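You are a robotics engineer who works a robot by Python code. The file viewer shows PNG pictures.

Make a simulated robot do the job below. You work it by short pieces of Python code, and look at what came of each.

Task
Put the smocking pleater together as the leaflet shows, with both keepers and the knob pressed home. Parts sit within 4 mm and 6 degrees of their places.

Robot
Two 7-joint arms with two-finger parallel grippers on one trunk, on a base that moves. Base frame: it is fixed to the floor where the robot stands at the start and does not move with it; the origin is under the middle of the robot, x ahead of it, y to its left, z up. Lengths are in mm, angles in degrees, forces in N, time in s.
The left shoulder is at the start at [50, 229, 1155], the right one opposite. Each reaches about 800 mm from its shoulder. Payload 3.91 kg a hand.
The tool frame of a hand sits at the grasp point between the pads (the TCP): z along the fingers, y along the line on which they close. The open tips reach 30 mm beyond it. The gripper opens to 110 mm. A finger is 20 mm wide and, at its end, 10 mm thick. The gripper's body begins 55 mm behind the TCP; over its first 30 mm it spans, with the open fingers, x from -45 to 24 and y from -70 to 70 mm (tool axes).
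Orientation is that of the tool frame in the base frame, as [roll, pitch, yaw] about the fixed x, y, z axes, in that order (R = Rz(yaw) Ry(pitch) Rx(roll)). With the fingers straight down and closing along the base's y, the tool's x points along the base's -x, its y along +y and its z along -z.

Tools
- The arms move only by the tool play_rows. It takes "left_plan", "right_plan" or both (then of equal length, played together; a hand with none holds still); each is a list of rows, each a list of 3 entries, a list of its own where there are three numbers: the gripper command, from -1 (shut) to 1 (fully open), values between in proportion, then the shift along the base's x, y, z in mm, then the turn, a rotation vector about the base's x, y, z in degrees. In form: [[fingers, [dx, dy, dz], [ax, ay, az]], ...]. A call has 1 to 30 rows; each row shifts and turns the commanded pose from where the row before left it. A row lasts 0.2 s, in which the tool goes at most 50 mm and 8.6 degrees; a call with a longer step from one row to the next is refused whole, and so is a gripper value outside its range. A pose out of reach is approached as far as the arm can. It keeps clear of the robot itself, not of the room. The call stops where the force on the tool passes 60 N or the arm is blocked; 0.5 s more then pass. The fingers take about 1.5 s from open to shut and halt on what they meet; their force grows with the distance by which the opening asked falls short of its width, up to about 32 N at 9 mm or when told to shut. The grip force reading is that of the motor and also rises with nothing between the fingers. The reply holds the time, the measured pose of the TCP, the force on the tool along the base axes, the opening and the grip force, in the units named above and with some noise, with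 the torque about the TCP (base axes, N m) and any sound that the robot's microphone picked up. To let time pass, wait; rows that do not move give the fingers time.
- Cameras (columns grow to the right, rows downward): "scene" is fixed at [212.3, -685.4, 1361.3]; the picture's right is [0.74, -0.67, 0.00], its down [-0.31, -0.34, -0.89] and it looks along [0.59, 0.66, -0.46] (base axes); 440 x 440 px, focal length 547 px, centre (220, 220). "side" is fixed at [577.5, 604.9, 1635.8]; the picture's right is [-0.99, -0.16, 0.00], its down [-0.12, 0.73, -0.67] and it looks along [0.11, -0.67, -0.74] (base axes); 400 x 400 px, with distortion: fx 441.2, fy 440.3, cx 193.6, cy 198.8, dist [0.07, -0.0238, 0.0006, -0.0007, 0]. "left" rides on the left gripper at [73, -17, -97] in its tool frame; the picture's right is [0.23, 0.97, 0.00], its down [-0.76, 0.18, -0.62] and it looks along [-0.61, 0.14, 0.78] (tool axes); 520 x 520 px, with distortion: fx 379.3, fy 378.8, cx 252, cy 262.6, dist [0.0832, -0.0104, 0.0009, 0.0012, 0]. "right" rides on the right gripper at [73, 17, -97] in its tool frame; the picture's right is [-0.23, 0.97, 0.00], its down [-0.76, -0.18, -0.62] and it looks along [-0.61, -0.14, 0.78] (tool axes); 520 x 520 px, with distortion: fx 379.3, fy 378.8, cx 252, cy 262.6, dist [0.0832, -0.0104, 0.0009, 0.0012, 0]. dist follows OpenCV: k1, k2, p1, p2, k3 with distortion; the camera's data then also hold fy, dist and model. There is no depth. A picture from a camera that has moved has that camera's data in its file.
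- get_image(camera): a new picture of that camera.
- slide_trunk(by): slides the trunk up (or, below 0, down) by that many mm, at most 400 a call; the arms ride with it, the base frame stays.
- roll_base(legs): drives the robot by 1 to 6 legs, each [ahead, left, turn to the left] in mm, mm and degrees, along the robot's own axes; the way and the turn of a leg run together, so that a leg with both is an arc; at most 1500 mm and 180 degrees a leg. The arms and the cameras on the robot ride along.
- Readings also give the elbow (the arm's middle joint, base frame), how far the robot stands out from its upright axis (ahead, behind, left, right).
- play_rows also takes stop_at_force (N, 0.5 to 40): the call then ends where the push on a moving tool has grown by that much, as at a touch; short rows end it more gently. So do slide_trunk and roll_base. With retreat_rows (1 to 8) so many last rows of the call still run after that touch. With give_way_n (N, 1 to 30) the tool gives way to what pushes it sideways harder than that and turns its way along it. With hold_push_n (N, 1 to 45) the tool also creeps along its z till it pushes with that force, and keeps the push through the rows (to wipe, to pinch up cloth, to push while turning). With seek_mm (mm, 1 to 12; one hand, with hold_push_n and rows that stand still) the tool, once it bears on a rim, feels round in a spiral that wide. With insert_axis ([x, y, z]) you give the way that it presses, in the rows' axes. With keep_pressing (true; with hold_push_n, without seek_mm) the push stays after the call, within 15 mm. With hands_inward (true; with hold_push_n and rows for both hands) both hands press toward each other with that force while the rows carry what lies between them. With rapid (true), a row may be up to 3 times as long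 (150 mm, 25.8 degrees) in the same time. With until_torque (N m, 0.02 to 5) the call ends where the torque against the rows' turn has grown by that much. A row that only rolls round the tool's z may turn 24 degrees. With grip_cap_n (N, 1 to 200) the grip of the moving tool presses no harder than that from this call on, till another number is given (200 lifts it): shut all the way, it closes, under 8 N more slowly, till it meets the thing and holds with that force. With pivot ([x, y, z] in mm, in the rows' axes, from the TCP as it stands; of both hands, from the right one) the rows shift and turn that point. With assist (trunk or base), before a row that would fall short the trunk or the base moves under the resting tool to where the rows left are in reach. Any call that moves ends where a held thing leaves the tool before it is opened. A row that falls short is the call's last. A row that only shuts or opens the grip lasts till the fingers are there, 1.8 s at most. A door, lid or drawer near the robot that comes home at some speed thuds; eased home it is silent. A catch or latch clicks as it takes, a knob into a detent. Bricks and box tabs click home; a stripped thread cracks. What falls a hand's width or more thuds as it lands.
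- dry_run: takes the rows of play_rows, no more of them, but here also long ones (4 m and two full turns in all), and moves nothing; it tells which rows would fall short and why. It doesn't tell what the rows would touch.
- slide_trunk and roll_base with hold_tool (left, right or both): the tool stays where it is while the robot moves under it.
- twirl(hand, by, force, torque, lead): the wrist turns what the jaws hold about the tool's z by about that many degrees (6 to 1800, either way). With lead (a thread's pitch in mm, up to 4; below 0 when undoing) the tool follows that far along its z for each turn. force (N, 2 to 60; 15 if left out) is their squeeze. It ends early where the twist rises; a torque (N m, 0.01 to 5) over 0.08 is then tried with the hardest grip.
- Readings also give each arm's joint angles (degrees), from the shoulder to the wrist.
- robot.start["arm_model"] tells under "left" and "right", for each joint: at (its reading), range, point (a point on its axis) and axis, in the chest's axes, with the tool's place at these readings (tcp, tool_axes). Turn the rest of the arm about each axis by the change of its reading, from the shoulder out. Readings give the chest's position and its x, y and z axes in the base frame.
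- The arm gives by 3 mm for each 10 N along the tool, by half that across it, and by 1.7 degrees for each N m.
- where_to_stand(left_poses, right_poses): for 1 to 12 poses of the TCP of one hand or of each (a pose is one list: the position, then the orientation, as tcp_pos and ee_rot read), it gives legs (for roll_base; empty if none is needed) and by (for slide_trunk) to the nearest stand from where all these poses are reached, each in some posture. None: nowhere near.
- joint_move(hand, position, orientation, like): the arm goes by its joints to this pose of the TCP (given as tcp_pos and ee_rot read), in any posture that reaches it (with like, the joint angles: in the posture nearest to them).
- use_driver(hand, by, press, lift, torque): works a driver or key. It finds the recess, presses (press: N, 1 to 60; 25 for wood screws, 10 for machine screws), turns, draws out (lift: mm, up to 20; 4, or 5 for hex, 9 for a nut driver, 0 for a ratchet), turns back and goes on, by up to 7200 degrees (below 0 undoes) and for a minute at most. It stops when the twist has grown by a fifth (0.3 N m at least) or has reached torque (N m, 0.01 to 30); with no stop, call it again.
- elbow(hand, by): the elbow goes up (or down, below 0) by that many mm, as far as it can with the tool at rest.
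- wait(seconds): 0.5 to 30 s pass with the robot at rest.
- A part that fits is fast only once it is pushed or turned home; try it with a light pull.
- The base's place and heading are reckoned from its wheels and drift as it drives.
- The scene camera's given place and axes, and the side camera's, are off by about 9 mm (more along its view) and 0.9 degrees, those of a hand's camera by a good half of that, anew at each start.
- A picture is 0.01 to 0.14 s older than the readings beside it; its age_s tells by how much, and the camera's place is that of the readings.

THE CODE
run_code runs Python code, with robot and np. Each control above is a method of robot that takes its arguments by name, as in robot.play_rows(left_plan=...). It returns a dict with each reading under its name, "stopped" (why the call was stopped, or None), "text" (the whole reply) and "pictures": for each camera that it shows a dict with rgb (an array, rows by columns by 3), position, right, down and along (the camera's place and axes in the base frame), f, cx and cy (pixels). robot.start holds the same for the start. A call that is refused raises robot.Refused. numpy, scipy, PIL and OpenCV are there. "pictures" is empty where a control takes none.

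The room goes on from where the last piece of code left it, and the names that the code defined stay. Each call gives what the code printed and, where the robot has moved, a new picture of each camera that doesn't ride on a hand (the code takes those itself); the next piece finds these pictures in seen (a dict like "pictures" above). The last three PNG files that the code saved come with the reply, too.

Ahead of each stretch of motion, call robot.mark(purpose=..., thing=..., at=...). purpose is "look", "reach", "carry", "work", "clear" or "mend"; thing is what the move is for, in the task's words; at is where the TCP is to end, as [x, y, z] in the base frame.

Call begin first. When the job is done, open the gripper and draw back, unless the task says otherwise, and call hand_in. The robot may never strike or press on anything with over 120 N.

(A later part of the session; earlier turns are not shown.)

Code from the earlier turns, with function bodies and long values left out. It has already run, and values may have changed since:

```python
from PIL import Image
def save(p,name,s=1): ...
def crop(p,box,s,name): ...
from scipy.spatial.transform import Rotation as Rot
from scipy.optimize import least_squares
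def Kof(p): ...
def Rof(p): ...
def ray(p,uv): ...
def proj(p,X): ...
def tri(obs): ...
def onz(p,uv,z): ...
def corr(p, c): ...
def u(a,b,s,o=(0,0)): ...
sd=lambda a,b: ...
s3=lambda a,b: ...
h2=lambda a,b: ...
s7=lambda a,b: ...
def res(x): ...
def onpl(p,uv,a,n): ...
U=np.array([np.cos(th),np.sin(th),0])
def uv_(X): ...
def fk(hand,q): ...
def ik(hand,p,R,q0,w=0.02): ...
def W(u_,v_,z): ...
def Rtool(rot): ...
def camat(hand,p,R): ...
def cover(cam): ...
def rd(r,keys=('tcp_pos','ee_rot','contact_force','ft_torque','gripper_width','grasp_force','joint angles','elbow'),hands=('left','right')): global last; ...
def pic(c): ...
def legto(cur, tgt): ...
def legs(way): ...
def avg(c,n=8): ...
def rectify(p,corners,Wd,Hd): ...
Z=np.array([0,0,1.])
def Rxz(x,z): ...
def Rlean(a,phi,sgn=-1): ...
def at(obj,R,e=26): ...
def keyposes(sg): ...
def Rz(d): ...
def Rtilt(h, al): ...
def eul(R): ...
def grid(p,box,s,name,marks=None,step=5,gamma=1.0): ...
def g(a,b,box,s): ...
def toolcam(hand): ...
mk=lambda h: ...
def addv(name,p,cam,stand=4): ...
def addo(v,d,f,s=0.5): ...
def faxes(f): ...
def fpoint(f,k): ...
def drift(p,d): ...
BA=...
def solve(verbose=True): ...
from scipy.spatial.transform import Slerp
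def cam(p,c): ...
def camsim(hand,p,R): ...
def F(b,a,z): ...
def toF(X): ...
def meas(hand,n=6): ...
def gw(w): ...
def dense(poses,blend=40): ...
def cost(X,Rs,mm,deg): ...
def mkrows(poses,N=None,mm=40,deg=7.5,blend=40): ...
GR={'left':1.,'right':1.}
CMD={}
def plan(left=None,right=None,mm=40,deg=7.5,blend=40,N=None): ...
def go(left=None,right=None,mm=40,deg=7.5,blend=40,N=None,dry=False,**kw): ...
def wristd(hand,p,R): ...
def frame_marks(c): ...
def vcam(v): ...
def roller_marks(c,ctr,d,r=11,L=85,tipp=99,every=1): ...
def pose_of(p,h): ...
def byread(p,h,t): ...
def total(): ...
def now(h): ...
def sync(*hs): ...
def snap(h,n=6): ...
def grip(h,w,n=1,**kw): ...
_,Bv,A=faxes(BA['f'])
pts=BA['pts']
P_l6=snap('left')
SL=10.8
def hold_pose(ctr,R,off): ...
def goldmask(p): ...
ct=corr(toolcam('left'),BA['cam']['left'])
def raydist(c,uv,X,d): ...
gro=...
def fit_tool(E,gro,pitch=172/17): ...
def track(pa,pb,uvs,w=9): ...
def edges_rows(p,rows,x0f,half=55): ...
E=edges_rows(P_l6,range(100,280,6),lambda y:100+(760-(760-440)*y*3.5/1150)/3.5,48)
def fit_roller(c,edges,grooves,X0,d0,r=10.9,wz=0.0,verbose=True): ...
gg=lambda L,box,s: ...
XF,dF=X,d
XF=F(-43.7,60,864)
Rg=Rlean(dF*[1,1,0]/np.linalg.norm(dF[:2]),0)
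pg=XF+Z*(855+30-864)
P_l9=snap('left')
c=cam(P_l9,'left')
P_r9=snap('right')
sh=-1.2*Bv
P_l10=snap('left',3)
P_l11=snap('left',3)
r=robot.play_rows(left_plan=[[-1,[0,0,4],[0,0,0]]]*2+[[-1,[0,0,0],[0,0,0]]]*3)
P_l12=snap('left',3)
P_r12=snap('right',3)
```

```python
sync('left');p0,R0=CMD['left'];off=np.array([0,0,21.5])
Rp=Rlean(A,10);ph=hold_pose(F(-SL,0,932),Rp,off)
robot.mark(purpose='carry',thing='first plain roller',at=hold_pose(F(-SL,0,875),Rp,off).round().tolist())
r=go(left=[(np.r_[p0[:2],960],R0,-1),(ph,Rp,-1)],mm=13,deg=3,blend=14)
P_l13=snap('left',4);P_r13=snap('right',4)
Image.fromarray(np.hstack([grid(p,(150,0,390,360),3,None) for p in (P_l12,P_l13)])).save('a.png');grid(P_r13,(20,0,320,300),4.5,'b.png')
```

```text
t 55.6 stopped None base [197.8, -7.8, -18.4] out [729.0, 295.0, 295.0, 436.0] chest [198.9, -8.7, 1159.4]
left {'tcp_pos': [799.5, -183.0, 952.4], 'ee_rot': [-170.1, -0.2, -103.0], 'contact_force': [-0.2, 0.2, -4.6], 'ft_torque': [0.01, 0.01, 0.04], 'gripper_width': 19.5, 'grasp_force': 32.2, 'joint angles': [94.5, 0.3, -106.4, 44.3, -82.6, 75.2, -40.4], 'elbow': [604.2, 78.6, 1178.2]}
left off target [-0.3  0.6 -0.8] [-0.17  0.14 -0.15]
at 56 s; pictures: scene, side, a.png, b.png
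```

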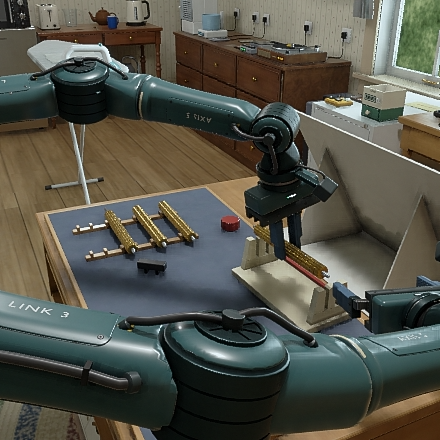

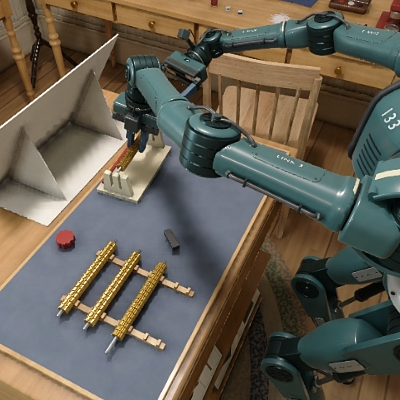

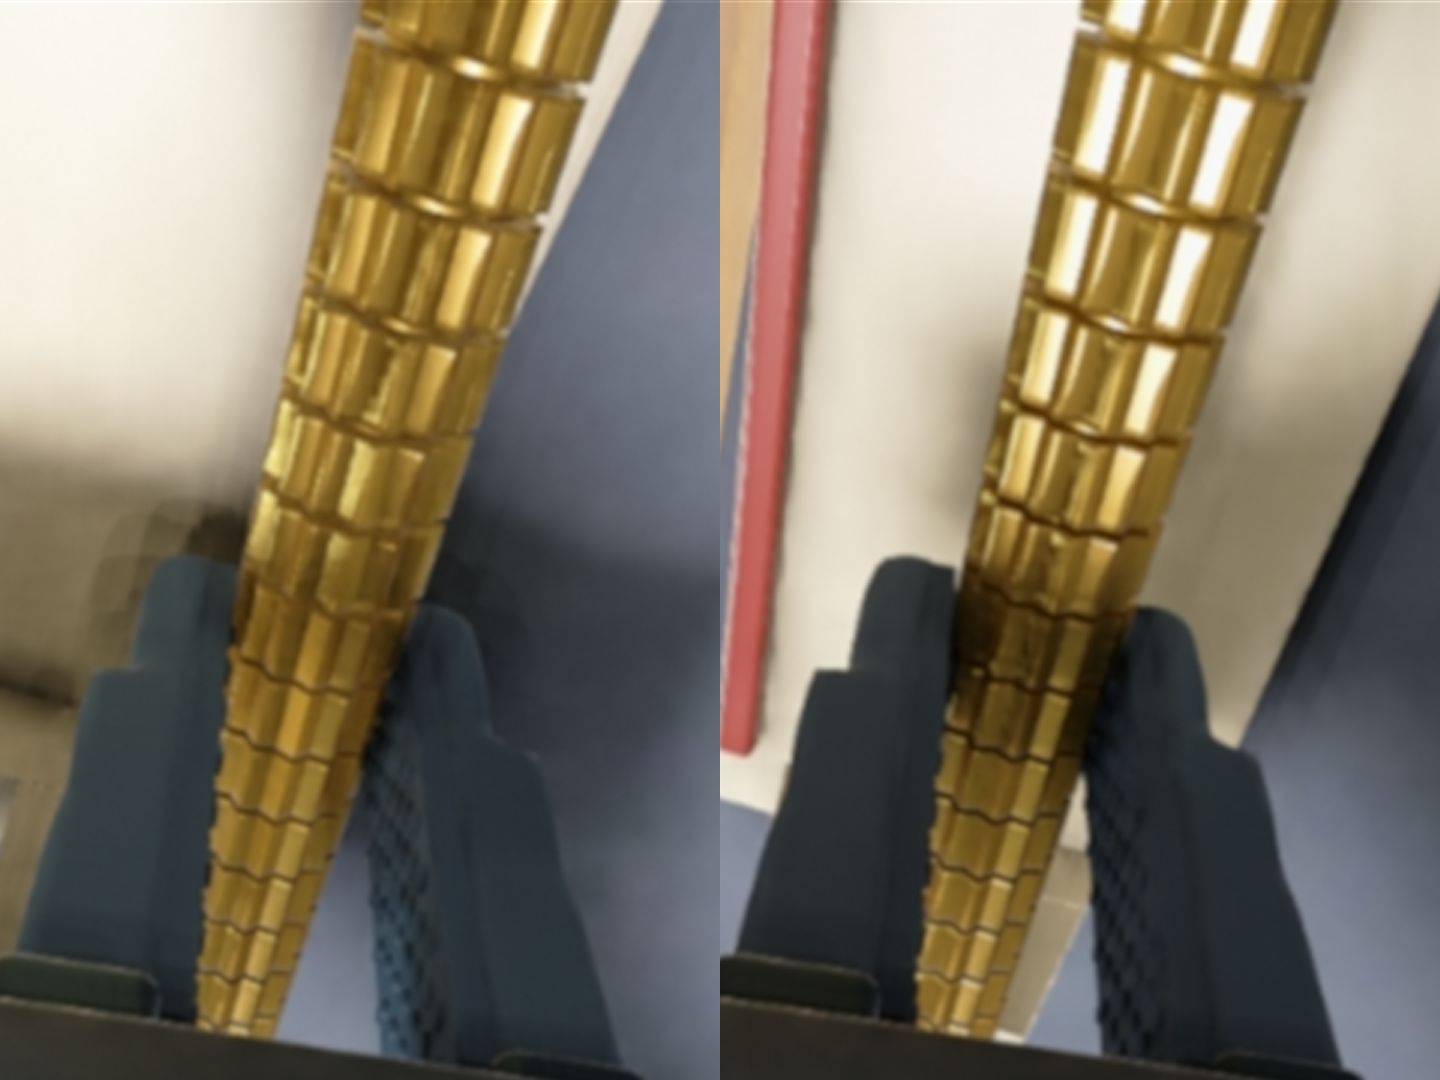

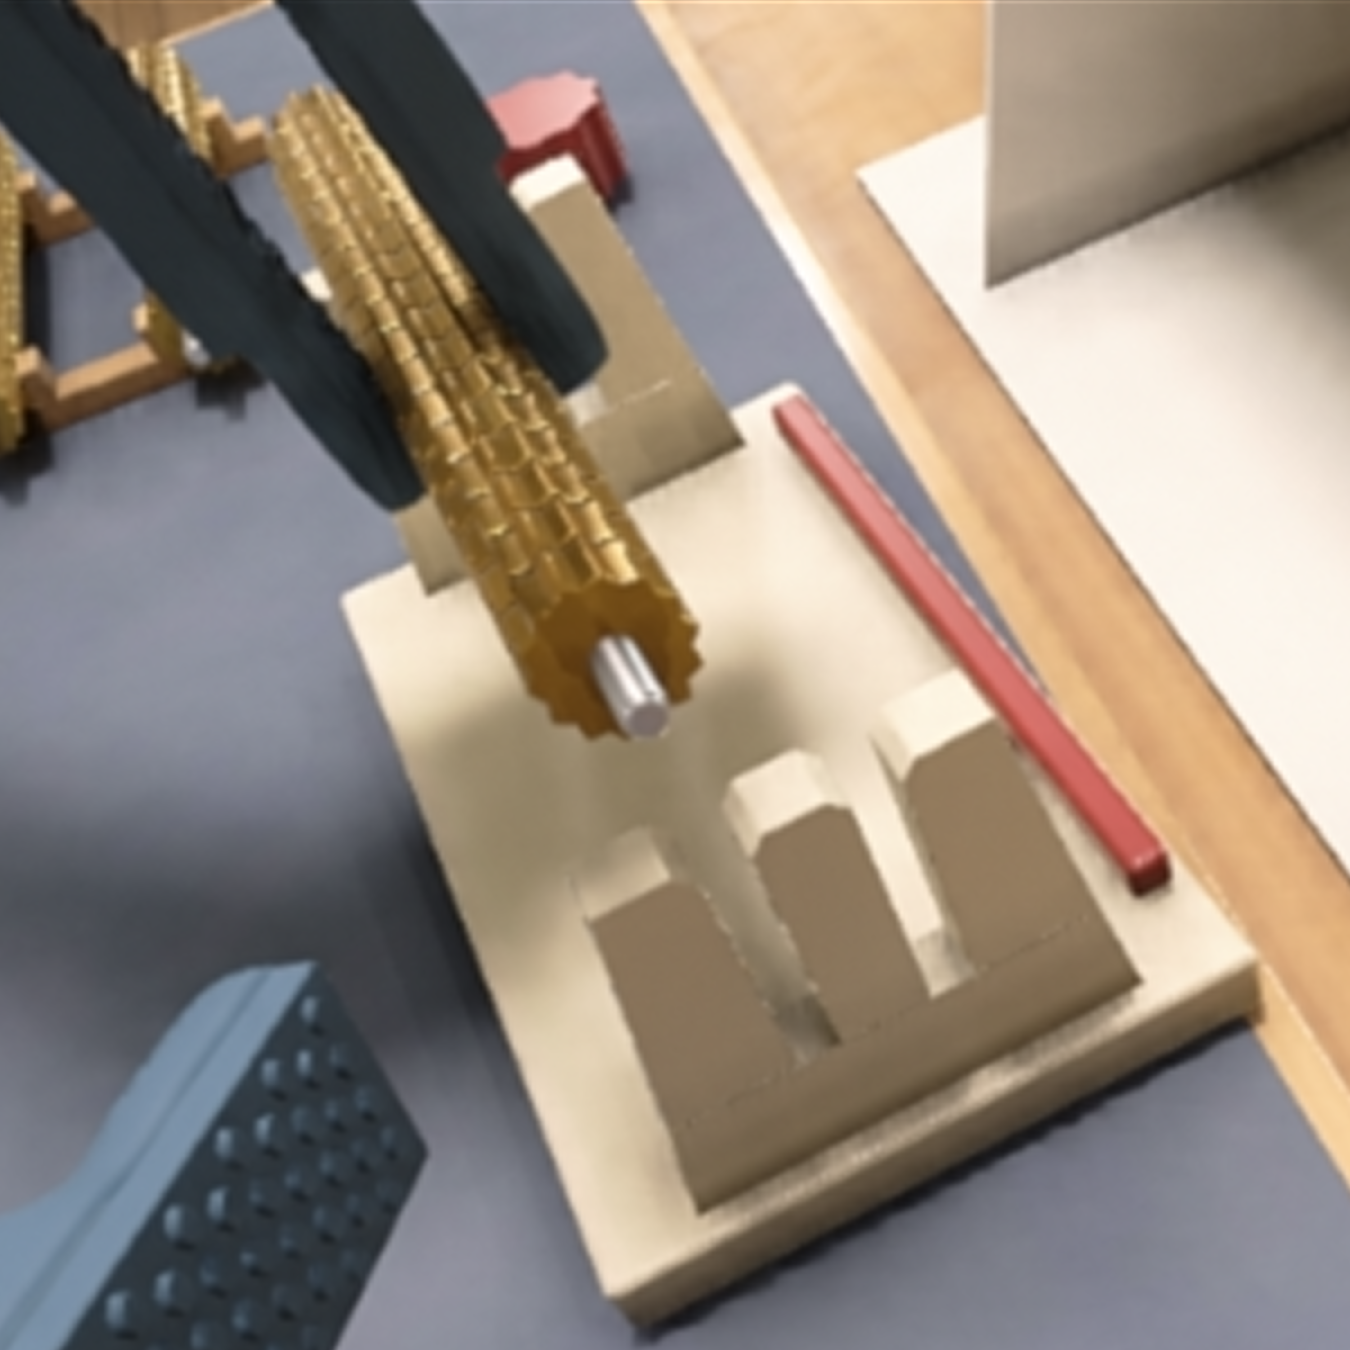

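```python
def lock(p,h,picks,verbose=True):
    c0=cam(p,h);X=np.array([fpoint(BA['f'],k) if isinstance(k,str) else k for k,_ in picks]);uv=np.array([q for _,q in picks])
    f=lambda x:np.r_[((proj(corr(c0,x),X)-uv)/.4).ravel(),x/[.8,.8,.8,.15,.15,.15]]
    s=least_squares(f,np.zeros(6),loss='soft_l1')
    if verbose: print('lock',s.x,'rms px',np.sqrt(np.mean((proj(corr(c0,s.x),X)-uv)**2)).round(2))
    return corr(c0,s.x)
pk=dict(tNRo=(594,920),tFRo=(997,716),fNRo=(698,1212),fFRo=(1141,984),pNR=(612,1298),pFR=(1258,957),pNL=(340,600),pFL=(790,380),fFLi=(746,443),fNLi=(428,596),tFLi=(585,178))
cR=lock(P_r13,'right',[(k,g(*v,(20,0),4.5)) for k,v in pk.items()])
ed=gg([(362,10),(338,130),(312,260),(290,370),(270,460),(250,540),(617,10),(575,130),(530,260),(490,380),(462,470),(437,550)],(150,0),3)
gr=gg([(473,67),(440,205),(403,327),(375,432),(350,525),(330,612),(310,688),(293,758),(280,818),(266,876),(255,930),(243,978)],(150,0),3)
Xt,dt=fit_roller(ct,ed,gr,np.array([0,0,21.5]),np.array([-1.,0,0]));print('in tool',Xt,np.degrees(dt))
Xt2,dt2=fit_roller(ct,ed,gr,np.array([0,0,21.5]),np.array([-1.,0,0]),wz=.0,r=11.0);print('in tool',Xt2,np.degrees(dt2))
p,R=now('left');Xw=p+R@Xt;dw=R@dt;print('by left hand: middle',toF(Xw),'right tip',toF(Xw-99.5*dw),'left tip',toF(Xw+99.5*dw))
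for z in (929,931,933,935):
    print(z,'tip',toF(onz(cR,g(648,718,(20,0),4.5),z)),'face',toF(onz(cR,g(614,662,(20,0),4.5),z)))
Sn=avg('scene',6);Dn=avg('side',6)
o2=grid(Sn,(235,210,345,320),7,None,[proj(cam(Sn,'scene'),Xw+s*99.5*dw) for s in(-1,1)]+frame_marks(cam(Sn,'scene')));o3=grid(Dn,(95,125,165,202),10,None,[proj(cam(Dn,'side'),Xw+s*99.5*dw) for s in(-1,1)]+frame_marks(cam(Dn,'side')))
Image.fromarray(np.hstack([o2,o3])).save('a.png')
grid(P_r13,(50,0,200,200),6,'b.png',roller_marks(cR,Xw,dw,L=86,every=17.2))
```

```text
lock [-0.39 -0.02 -0.55  0.01  0.02  0.06] rms px 0.62
rms 0.35 first groove 2.0
in tool [ 0.04  0.91 23.81] [-57.28   0.09  -1.33]
rms 0.4 first groove 2.0
in tool [-0.24  1.   24.29] [-57.27   0.06  -1.67]
by left hand: middle [-11.73   0.38 928.79] right tip [-11.43 -99.1  926.89] left tip [-12.02  99.86 930.69]
929 tip [-10.5  -94.07 929.  ] face [-10.82 -81.07 929.  ]
931 tip [-10.54 -97.   931.  ] face [-10.85 -84.22 931.  ]
933 tip [-10.57 -99.94 933.  ] face [-10.88 -87.37 933.  ]
935 tip [ -10.6  -102.87  935.  ] face [-10.91 -90.52 935.  ]
at 56 s; pictures: a.png, b.png
```

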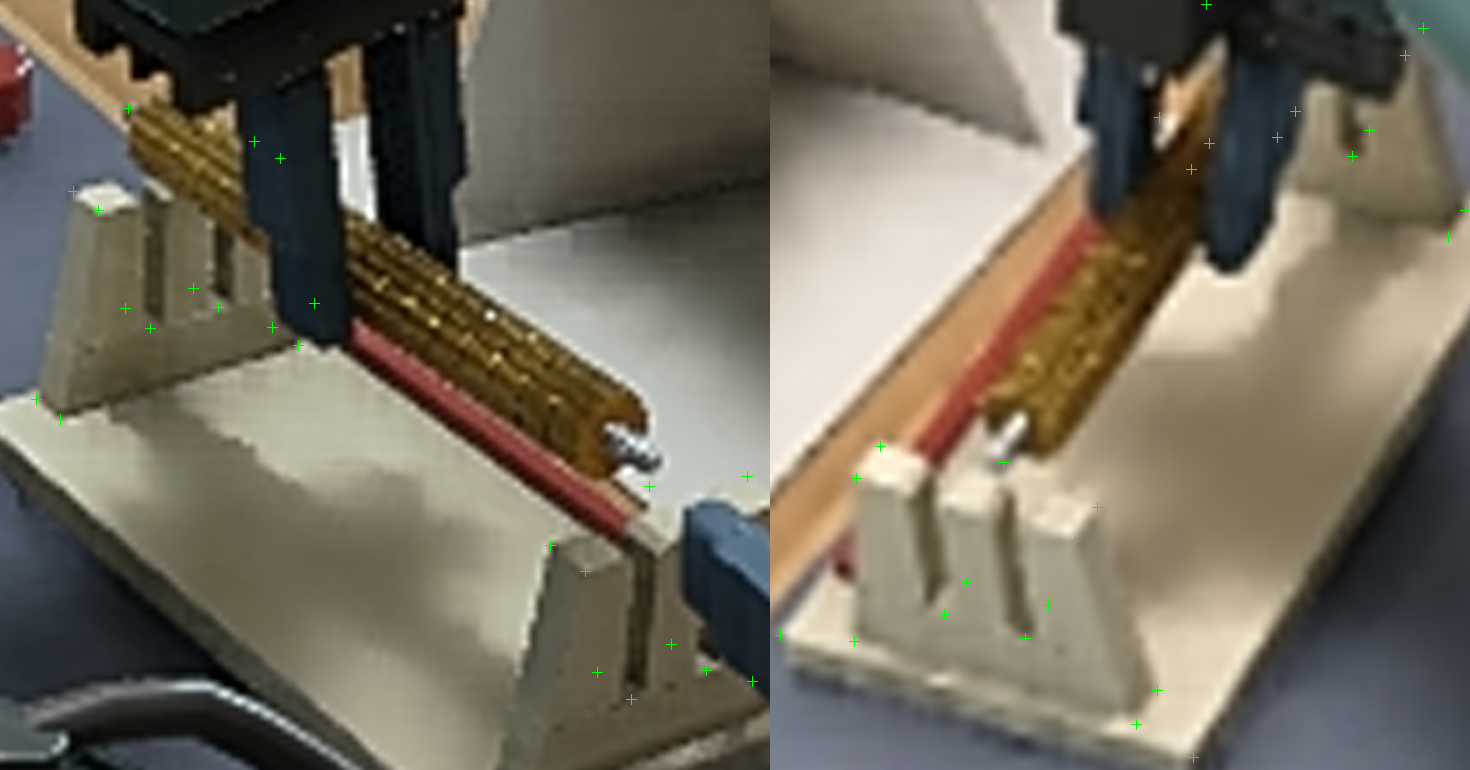

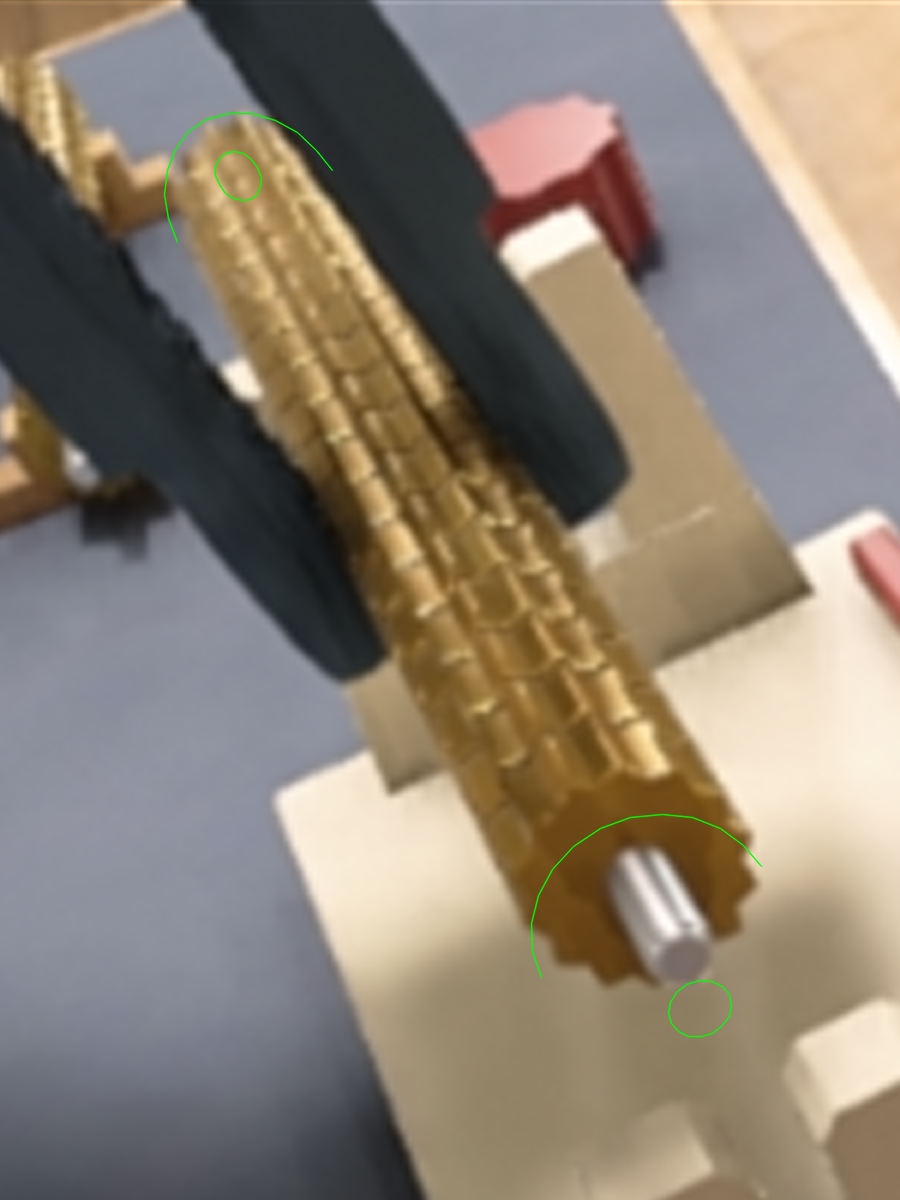

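```python
Sc,Dc=cam(Sn,'scene'),cam(Dn,'side')
X,e=tri([(cR,g(648,718,(20,0),4.5)),(Sc,g(651,461,(235,210),7))]);print('right tip',toF(X),e)
X,e=tri([(cR,g(614,662,(20,0),4.5)),(Sc,g(612,433,(235,210),7))]);print('right face',toF(X),e)
for z in(930,932,934): print('left tip',z,toF(onz(Dc,g(997-770,459,(95,125),10),z)))
# left camera with the roller held level in the hand
for z0 in (20,21,22,23):
    Xt,dt=fit_roller(ct,ed,gr,np.array([0,0,z0*1.]),np.array([-1.,0,0]),r=10.7,wz=5);Xw=p+R@Xt;print(z0,Xt,np.degrees(dt),toF(Xw))
grid(Sn,(300,255,345,300),20,'a.png',frame_marks(Sc));grid(Dn,(95,150,140,200),20,'b.png',frame_marks(Dc))
```

```text
right tip [-10.52 -98.01 931.95] [0.2, 0.2]
right face [-10.81 -85.62 932.29] [0.3, 0.3]
left tip 930 [-10.06  98.93 930.  ]
left tip 932 [-11.22 100.7  932.  ]
left tip 934 [-12.37 102.47 934.  ]
rms 0.59 first groove 2.0
20 [ 2.12  0.7  20.06] [-57.29   0.71   0.01] [-12.17  -1.69 932.53]
rms 0.4 first groove 2.0
21 [ 1.61  0.63 21.04] [-57.29   0.45   0.01] [-11.93  -1.19 931.57]
rms 0.29 first groove 2.0
22 [ 1.12  0.7  22.01] [-57.29   0.35   0.  ] [-11.83  -0.7  930.6 ]
rms 0.32 first groove 2.0
23 [ 0.5   0.86 22.98] [-57.29   0.35  -0.01] [-11.82  -0.08 929.62]
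at 56 s; pictures: a.png, b.png
```

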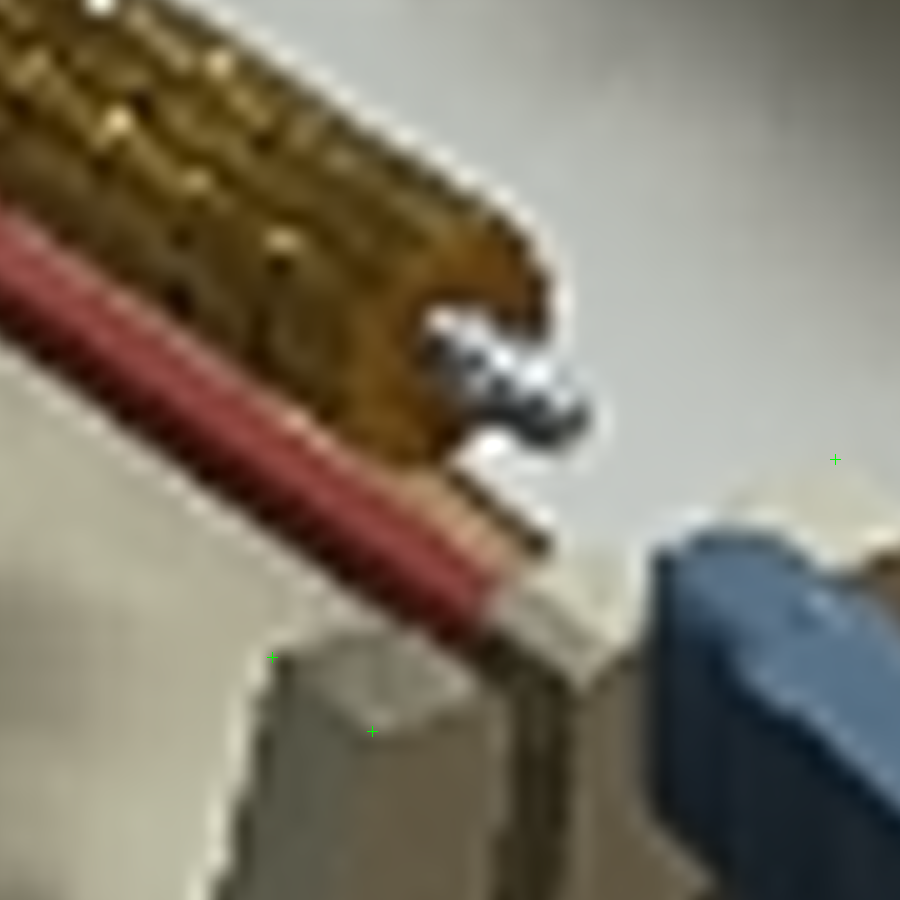

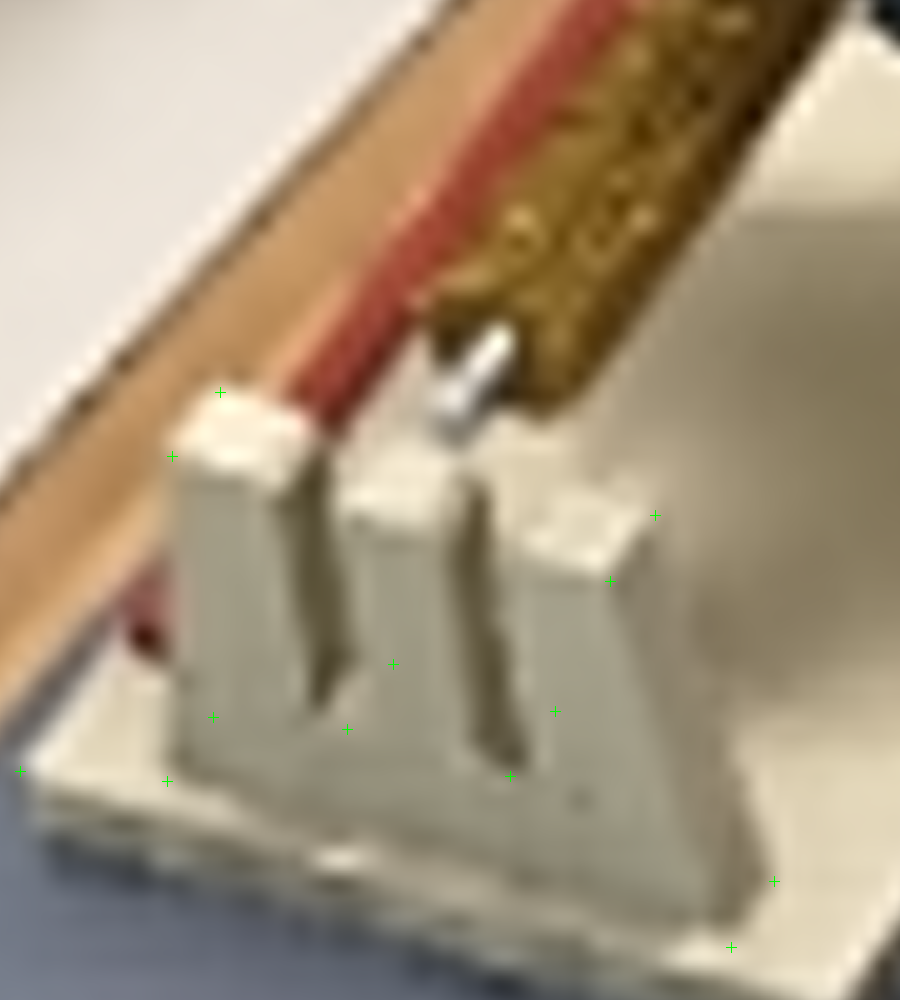

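```python
sh=-0.4*A
r=robot.play_rows(left_plan=[[-1,[sh[0],sh[1],-5],[0,0,0]]]+[[-1,[0,0,-5],[0,0,0]]]*9+[[-1,[0,0,-2.5],[0,0,0]]]*4,stop_at_force=5);rd(r,hands=('left',))
print(toF(now('left')[0]+now('left')[1]@[0,0,21]))
P_r14=snap('right',4);grid(P_r14,(20,0,320,300),4.5,'b.png')
```

```text
t 59.1 stopped stopped in row 14 (left hand): the force on the tool changed by as much as was asked; the commanded pose now lies on the row's line, as far along as the tool got base [197.8, -7.8, -18.4] out [729.0, 295.0, 295.0, 435.0] chest [198.7, -8.7, 1159.4]
left {'tcp_pos': [799.1, -183.9, 899.3], 'ee_rot': [-170.0, 0.0, -102.9], 'contact_force': [-1.6, 0.0, -2.0], 'ft_torque': [0.06, -0.01, -0.02], 'gripper_width': 19.5, 'grasp_force': 31.8, 'joint angles': [88.8, -1.3, -108.0, 41.1, -84.7, 70.7, -41.0], 'elbow': [602.6, 67.1, 1146.9]}
[-11.47  -0.46 878.62]
at 59 s; pictures: scene, side, b.png
```

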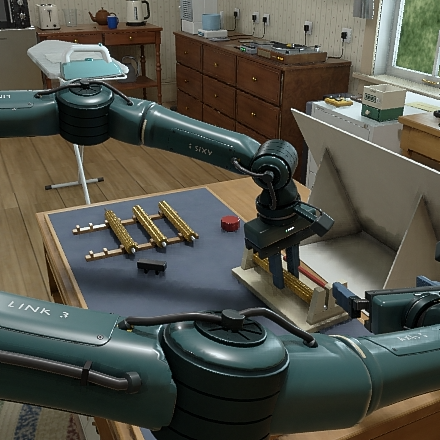

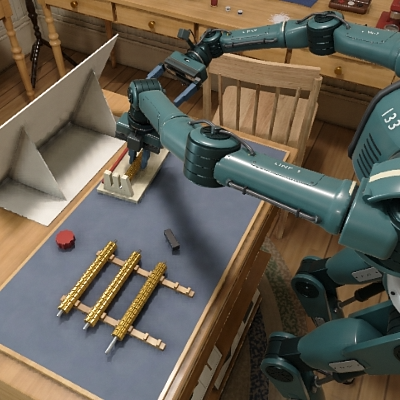

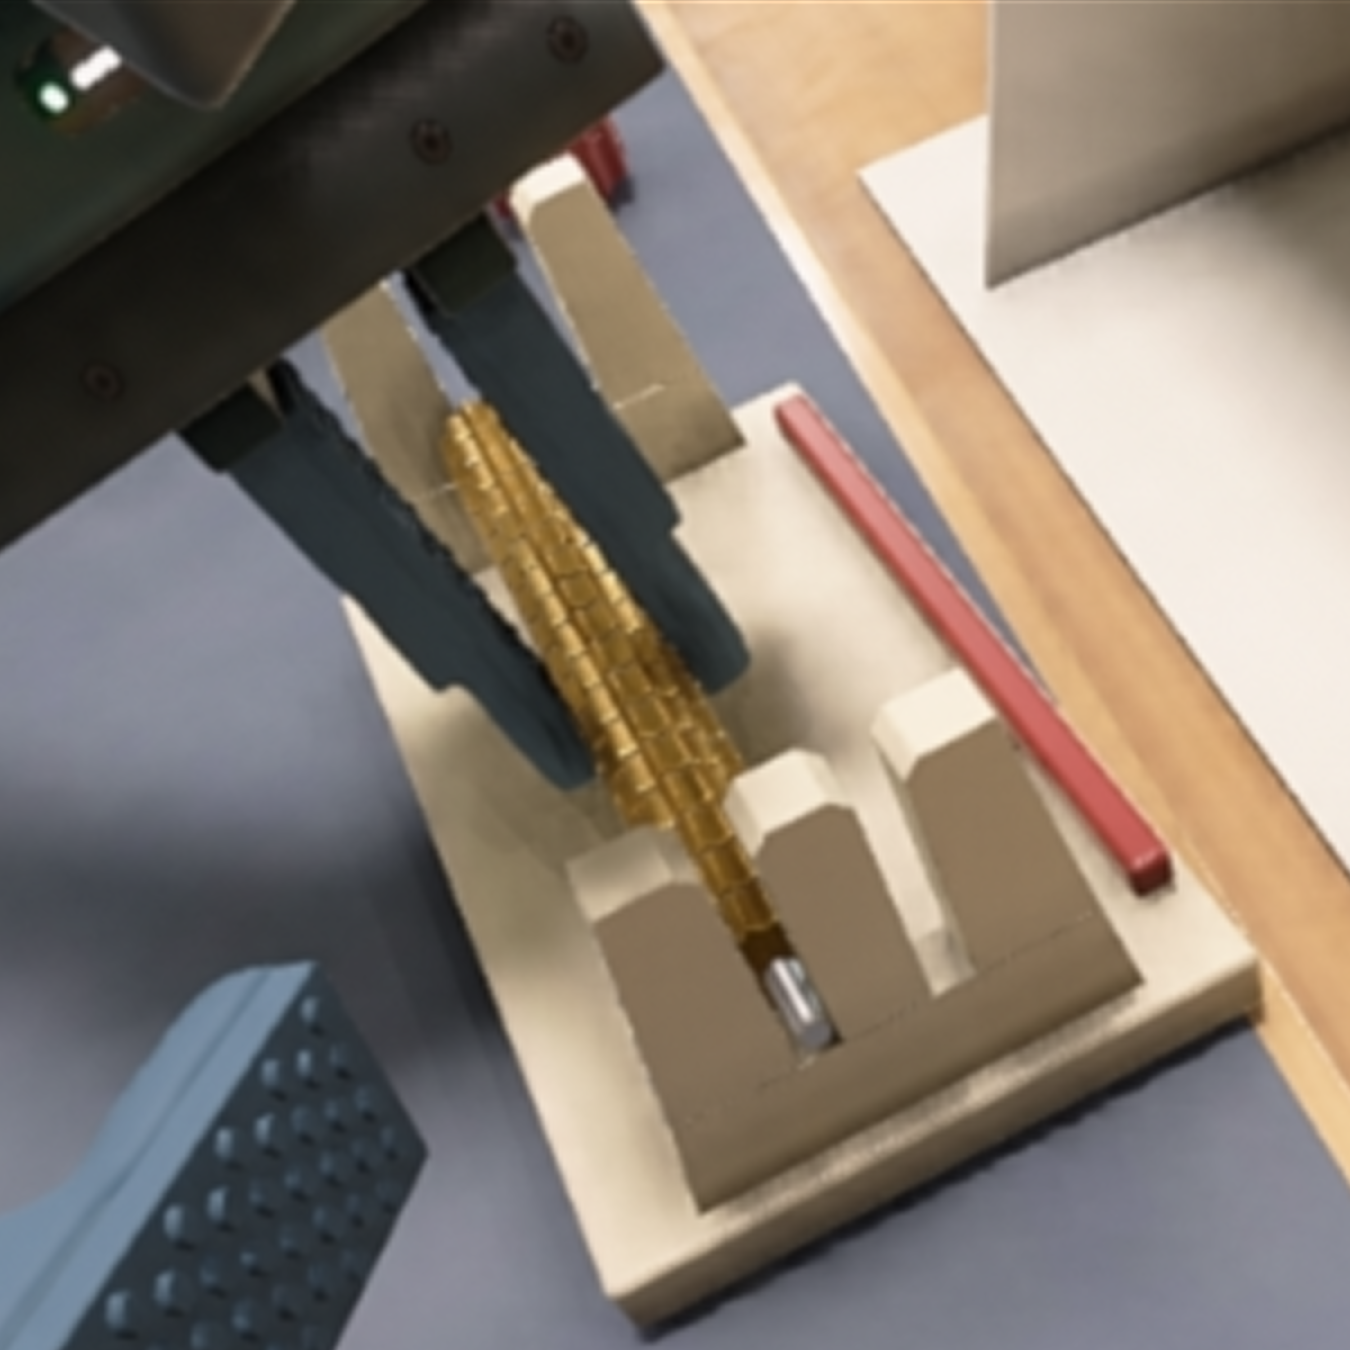

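```python
ed6=[(l,y) for y,l,_ in E[1:]]+[(r_,y) for y,_,r_ in E[1:]]
for z0 in (18,19,20,21,22):
    Xt,dt=fit_roller(ct,ed6,[uv for uv,_ in gro],np.array([0,0,z0*1.]),np.array([-1.,0,0]),r=10.7,wz=5);print(z0,Xt,P_l6['tcp']+P_l6['R']@Xt)
d2=pts['r2p']-pts['r2m'];d2[2]=0;d2/=np.linalg.norm(d2);r2c=pts['r2m']+98.7*d2;r2c[2]=859;print(r2c,np.degrees(np.arctan2(d2[0],d2[1])))
sync('left');p0,R0=CMD['left']
robot.mark(purpose='clear',thing='first plain roller',at=(p0+Z*70).round().tolist())
r=grip('left',34)
Rg=Rlean(d2,0);pg=r2c+Z*24.5-0.8*U
robot.mark(purpose='reach',thing='long-shaft roller',at=pg.round().tolist())
r=go(left=[(p0-R0[:,2]*75,R0,gw(36)),(pg+Z*70,Rg,gw(40)),(pg+Z*25,Rg,gw(40)),(pg,Rg,gw(40))],mm=36,blend=35)
P_l15=snap('left',4);P_r15=snap('right',4)
grid(P_l15,(100,0,420,360),3.5,'a.png',roller_marks(cam(P_l15,'left'),r2c,d2,L=86));grid(P_r15,(20,0,320,300),4.5,'b.png')
```

```text
rms 0.43 first groove 2.0
18 [-0.85  0.63 18.  ] [661.66 199.62 860.3 ]
rms 0.46 first groove 2.0
19 [-1.3   0.68 18.97] [661.76 200.06 859.33]
rms 0.54 first groove 2.0
20 [-1.89  0.7  19.92] [661.93 200.62 858.38]
rms 0.66 first groove 2.0
21 [-2.35  0.72 20.56] [662.06 201.07 857.74]
rms 1.03 first groove 2.0
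22 [-2.37  0.72 20.59] [662.06 201.09 857.71]
[718.5  181.55 859.  ] 18.71052034005101
t 59.6 stopped None base [197.8, -7.8, -18.4] out [729.0, 295.0, 295.0, 435.0] chest [198.6, -8.6, 1159.4]
left {'tcp_pos': [799.4, -183.9, 899.5], 'ee_rot': [-170.0, 0.0, -102.9], 'contact_force': [-0.2, -0.7, 0.0], 'ft_torque': [0.01, -0.01, 0.01], 'gripper_width': 34.7, 'grasp_force': 0.1, 'joint angles': [88.8, -1.4, -108.0, 41.0, -84.7, 70.7, -41.1], 'elbow': [602.6, 67.1, 1146.9]}
t 63.2 stopped None base [197.7, -7.8, -18.4] out [729.0, 295.0, 572.0, 435.0] chest [197.6, -9.3, 1160.5]
left {'tcp_pos': [718.0, 183.9, 882.1], 'ee_rot': [179.8, -0.2, -108.5], 'contact_force': [0.6, -0.5, 0.9], 'ft_torque': [0.01, 0.0, 0.02], 'gripper_width': 40.0, 'grasp_force': 0.1, 'joint angles': [97.4, 65.7, -115.7, 103.4, -91.2, 70.9, -52.9], 'elbow': [543.9, 408.2, 1173.1]}
left off target [ 0.3  2.1 -1.4] [-0.13  0.25  0.21]
at 63 s; pictures: scene, side, a.png, b.png
```

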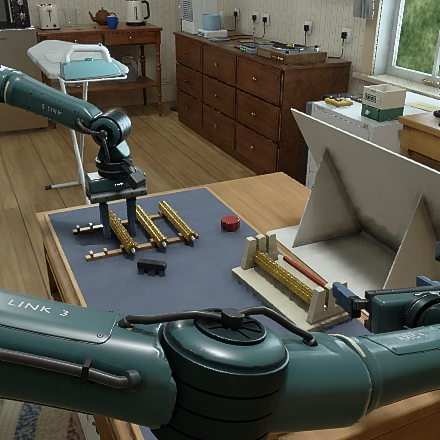

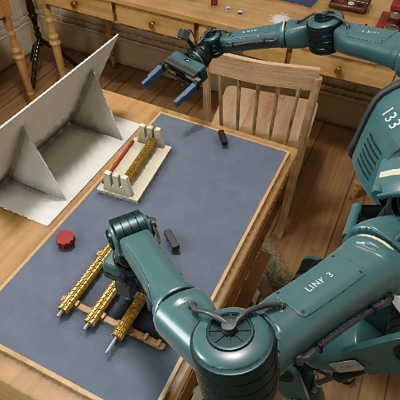

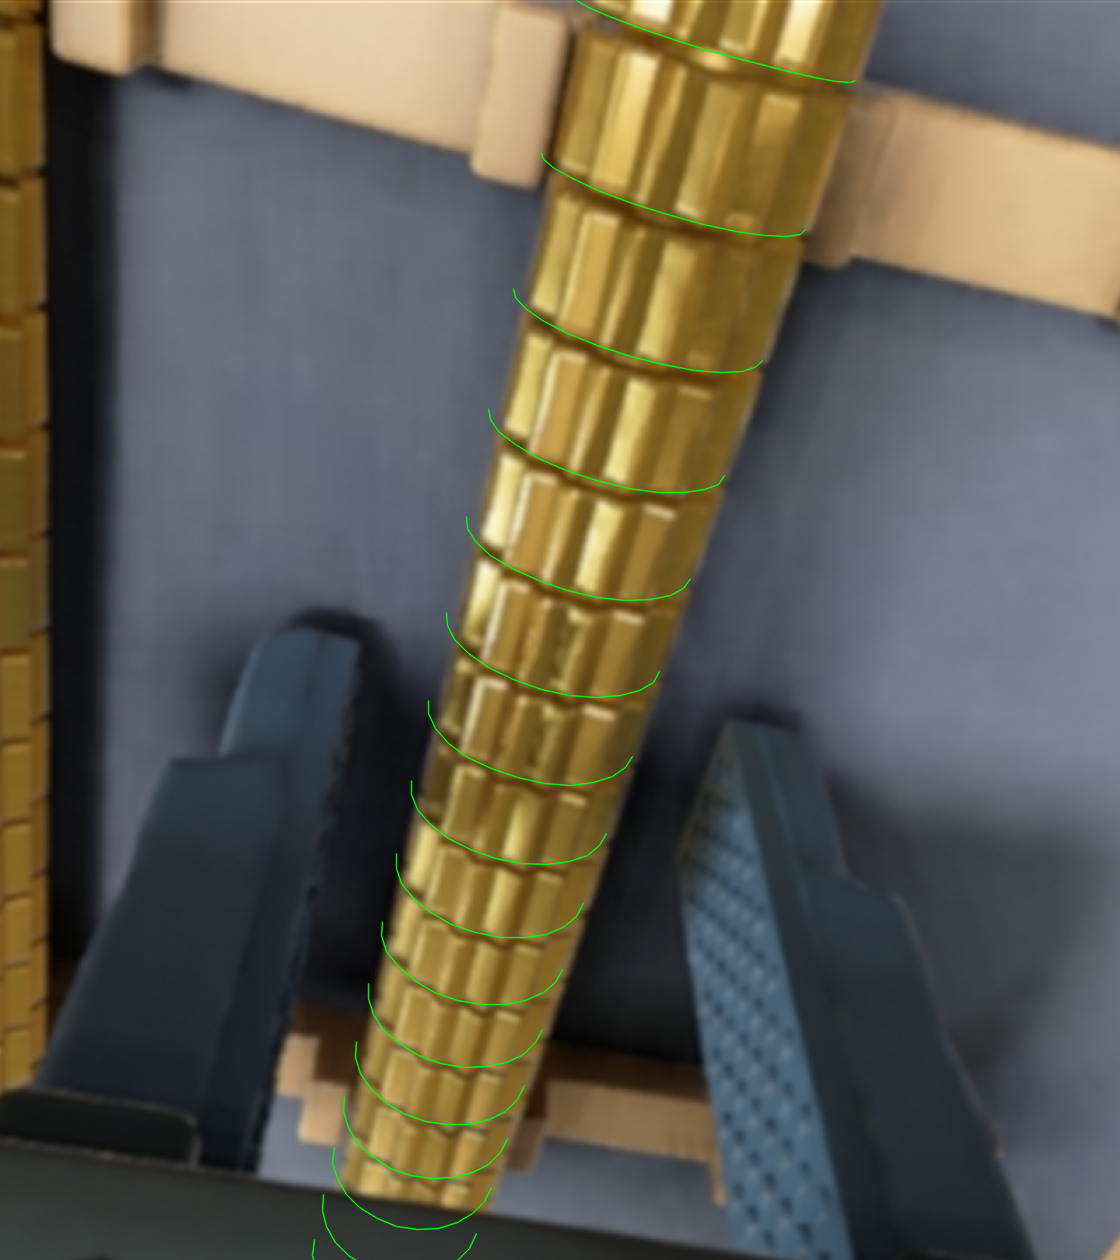

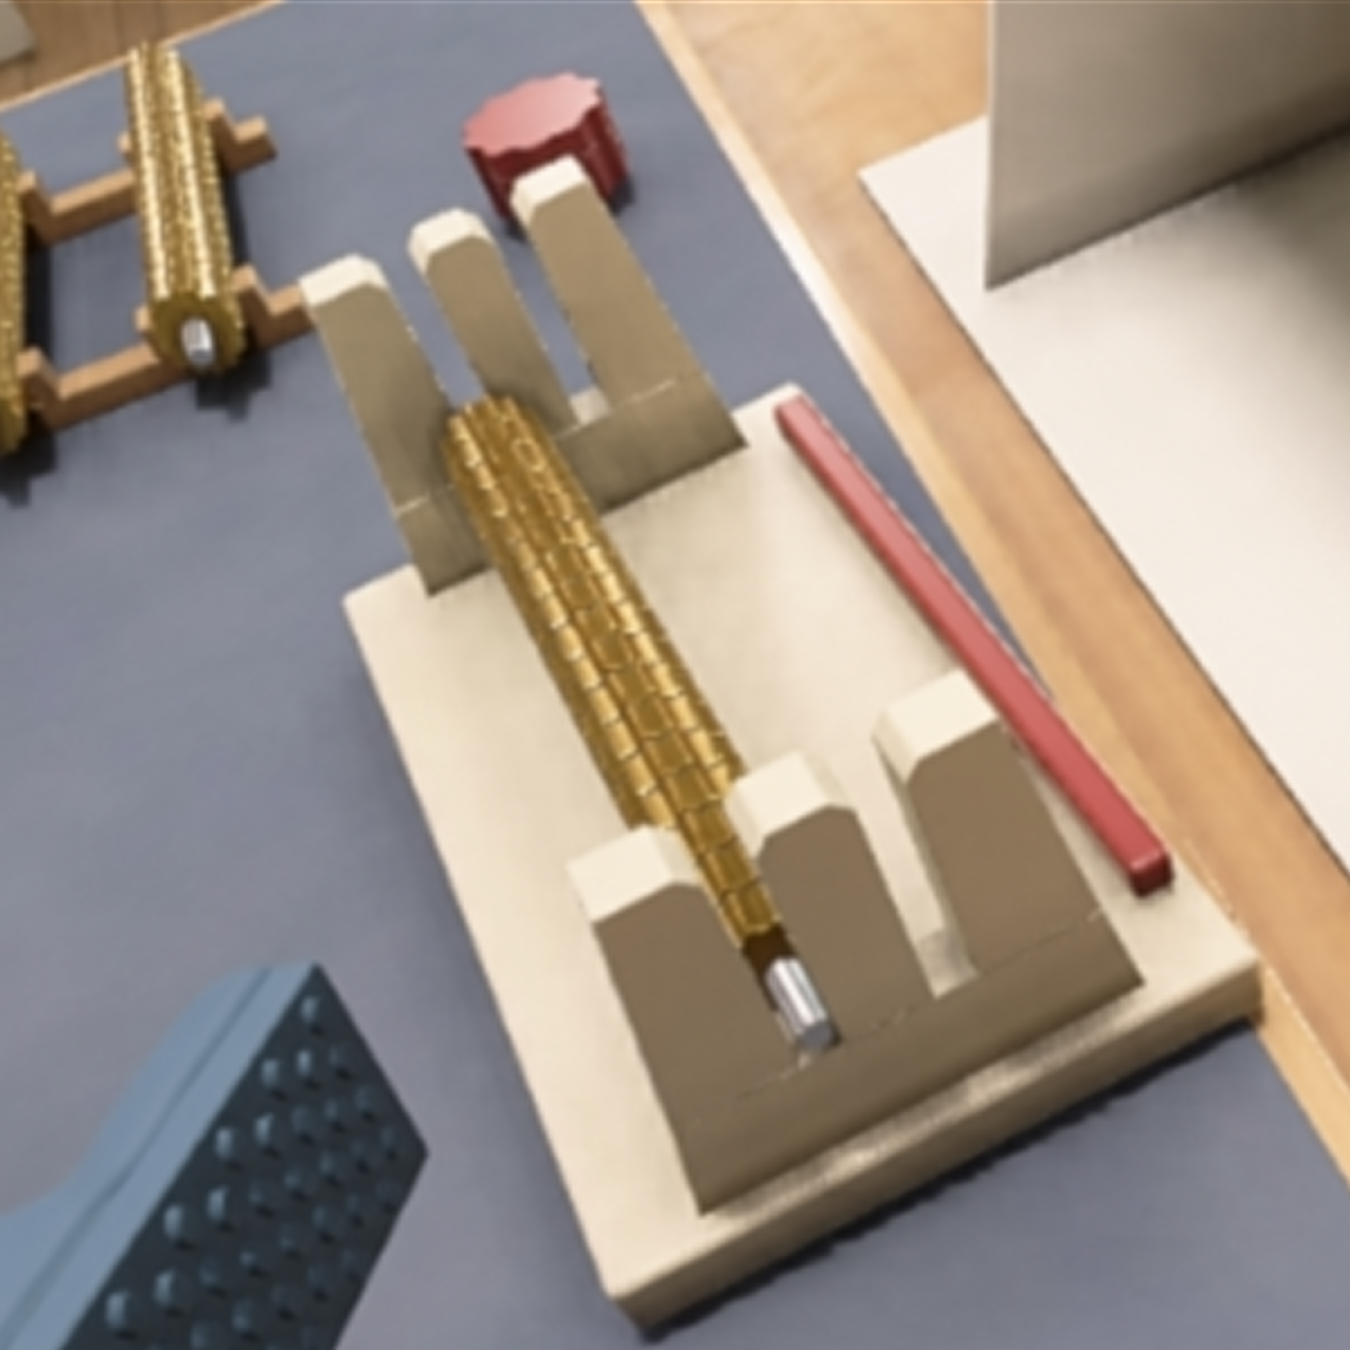

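```python
r=grip('left',None)
P_l16=snap('left',4)
p0,R0=CMD['left'];off=np.array([2.0,0,22.3])
Rp=Rlean(A,14);Rmid=Slerp([0,1],Rot.from_matrix([R0,Rp]))(.5).as_matrix()
pm=hold_pose(F(-115,205,900),Rmid,off)
robot.mark(purpose='carry',thing='long-shaft roller',at=hold_pose(F(SL,0,900),Rp,off).round().tolist())
r=go(left=[(p0+Z*32,R0,-1),(pm,Rmid,-1)],mm=18,deg=3,blend=16)
P_l17=snap('left',4)
Image.fromarray(np.hstack([grid(p,(150,0,390,360),3,None) for p in (P_l16,P_l17)])).save('a.png')
```

```text
t 64.0 stopped None base [197.8, -7.8, -18.4] out [729.0, 295.0, 572.0, 435.0] chest [197.7, -9.3, 1160.5]
left {'tcp_pos': [718.9, 184.0, 883.0], 'ee_rot': [179.9, -0.2, -108.5], 'contact_force': [1.8, 0.4, -0.4], 'ft_torque': [-0.03, 0.02, 0.01], 'gripper_width': 19.8, 'grasp_force': 32.1, 'joint angles': [97.6, 65.8, -115.6, 103.4, -91.1, 70.9, -52.9], 'elbow': [543.9, 408.2, 1173.1]}
t 66.5 stopped None base [197.7, -7.8, -18.4] out [729.0, 295.0, 504.0, 435.0] chest [198.8, -8.8, 1160.8]
left {'tcp_pos': [746.9, 41.1, 921.3], 'ee_rot': [-173.0, -0.1, -105.8], 'contact_force': [-1.1, -0.2, -5.5], 'ft_torque': [0.03, 0.0, -0.01], 'gripper_width': 19.8, 'grasp_force': 32.2, 'joint angles': [99.2, 44.4, -111.9, 97.1, -91.1, 69.8, -34.7], 'elbow': [606.2, 311.0, 1188.5]}
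left off target [ 1.6 -0.1 -0.8] [-0.27  0.08 -0.02]
at 67 s; pictures: scene, side, a.png
```

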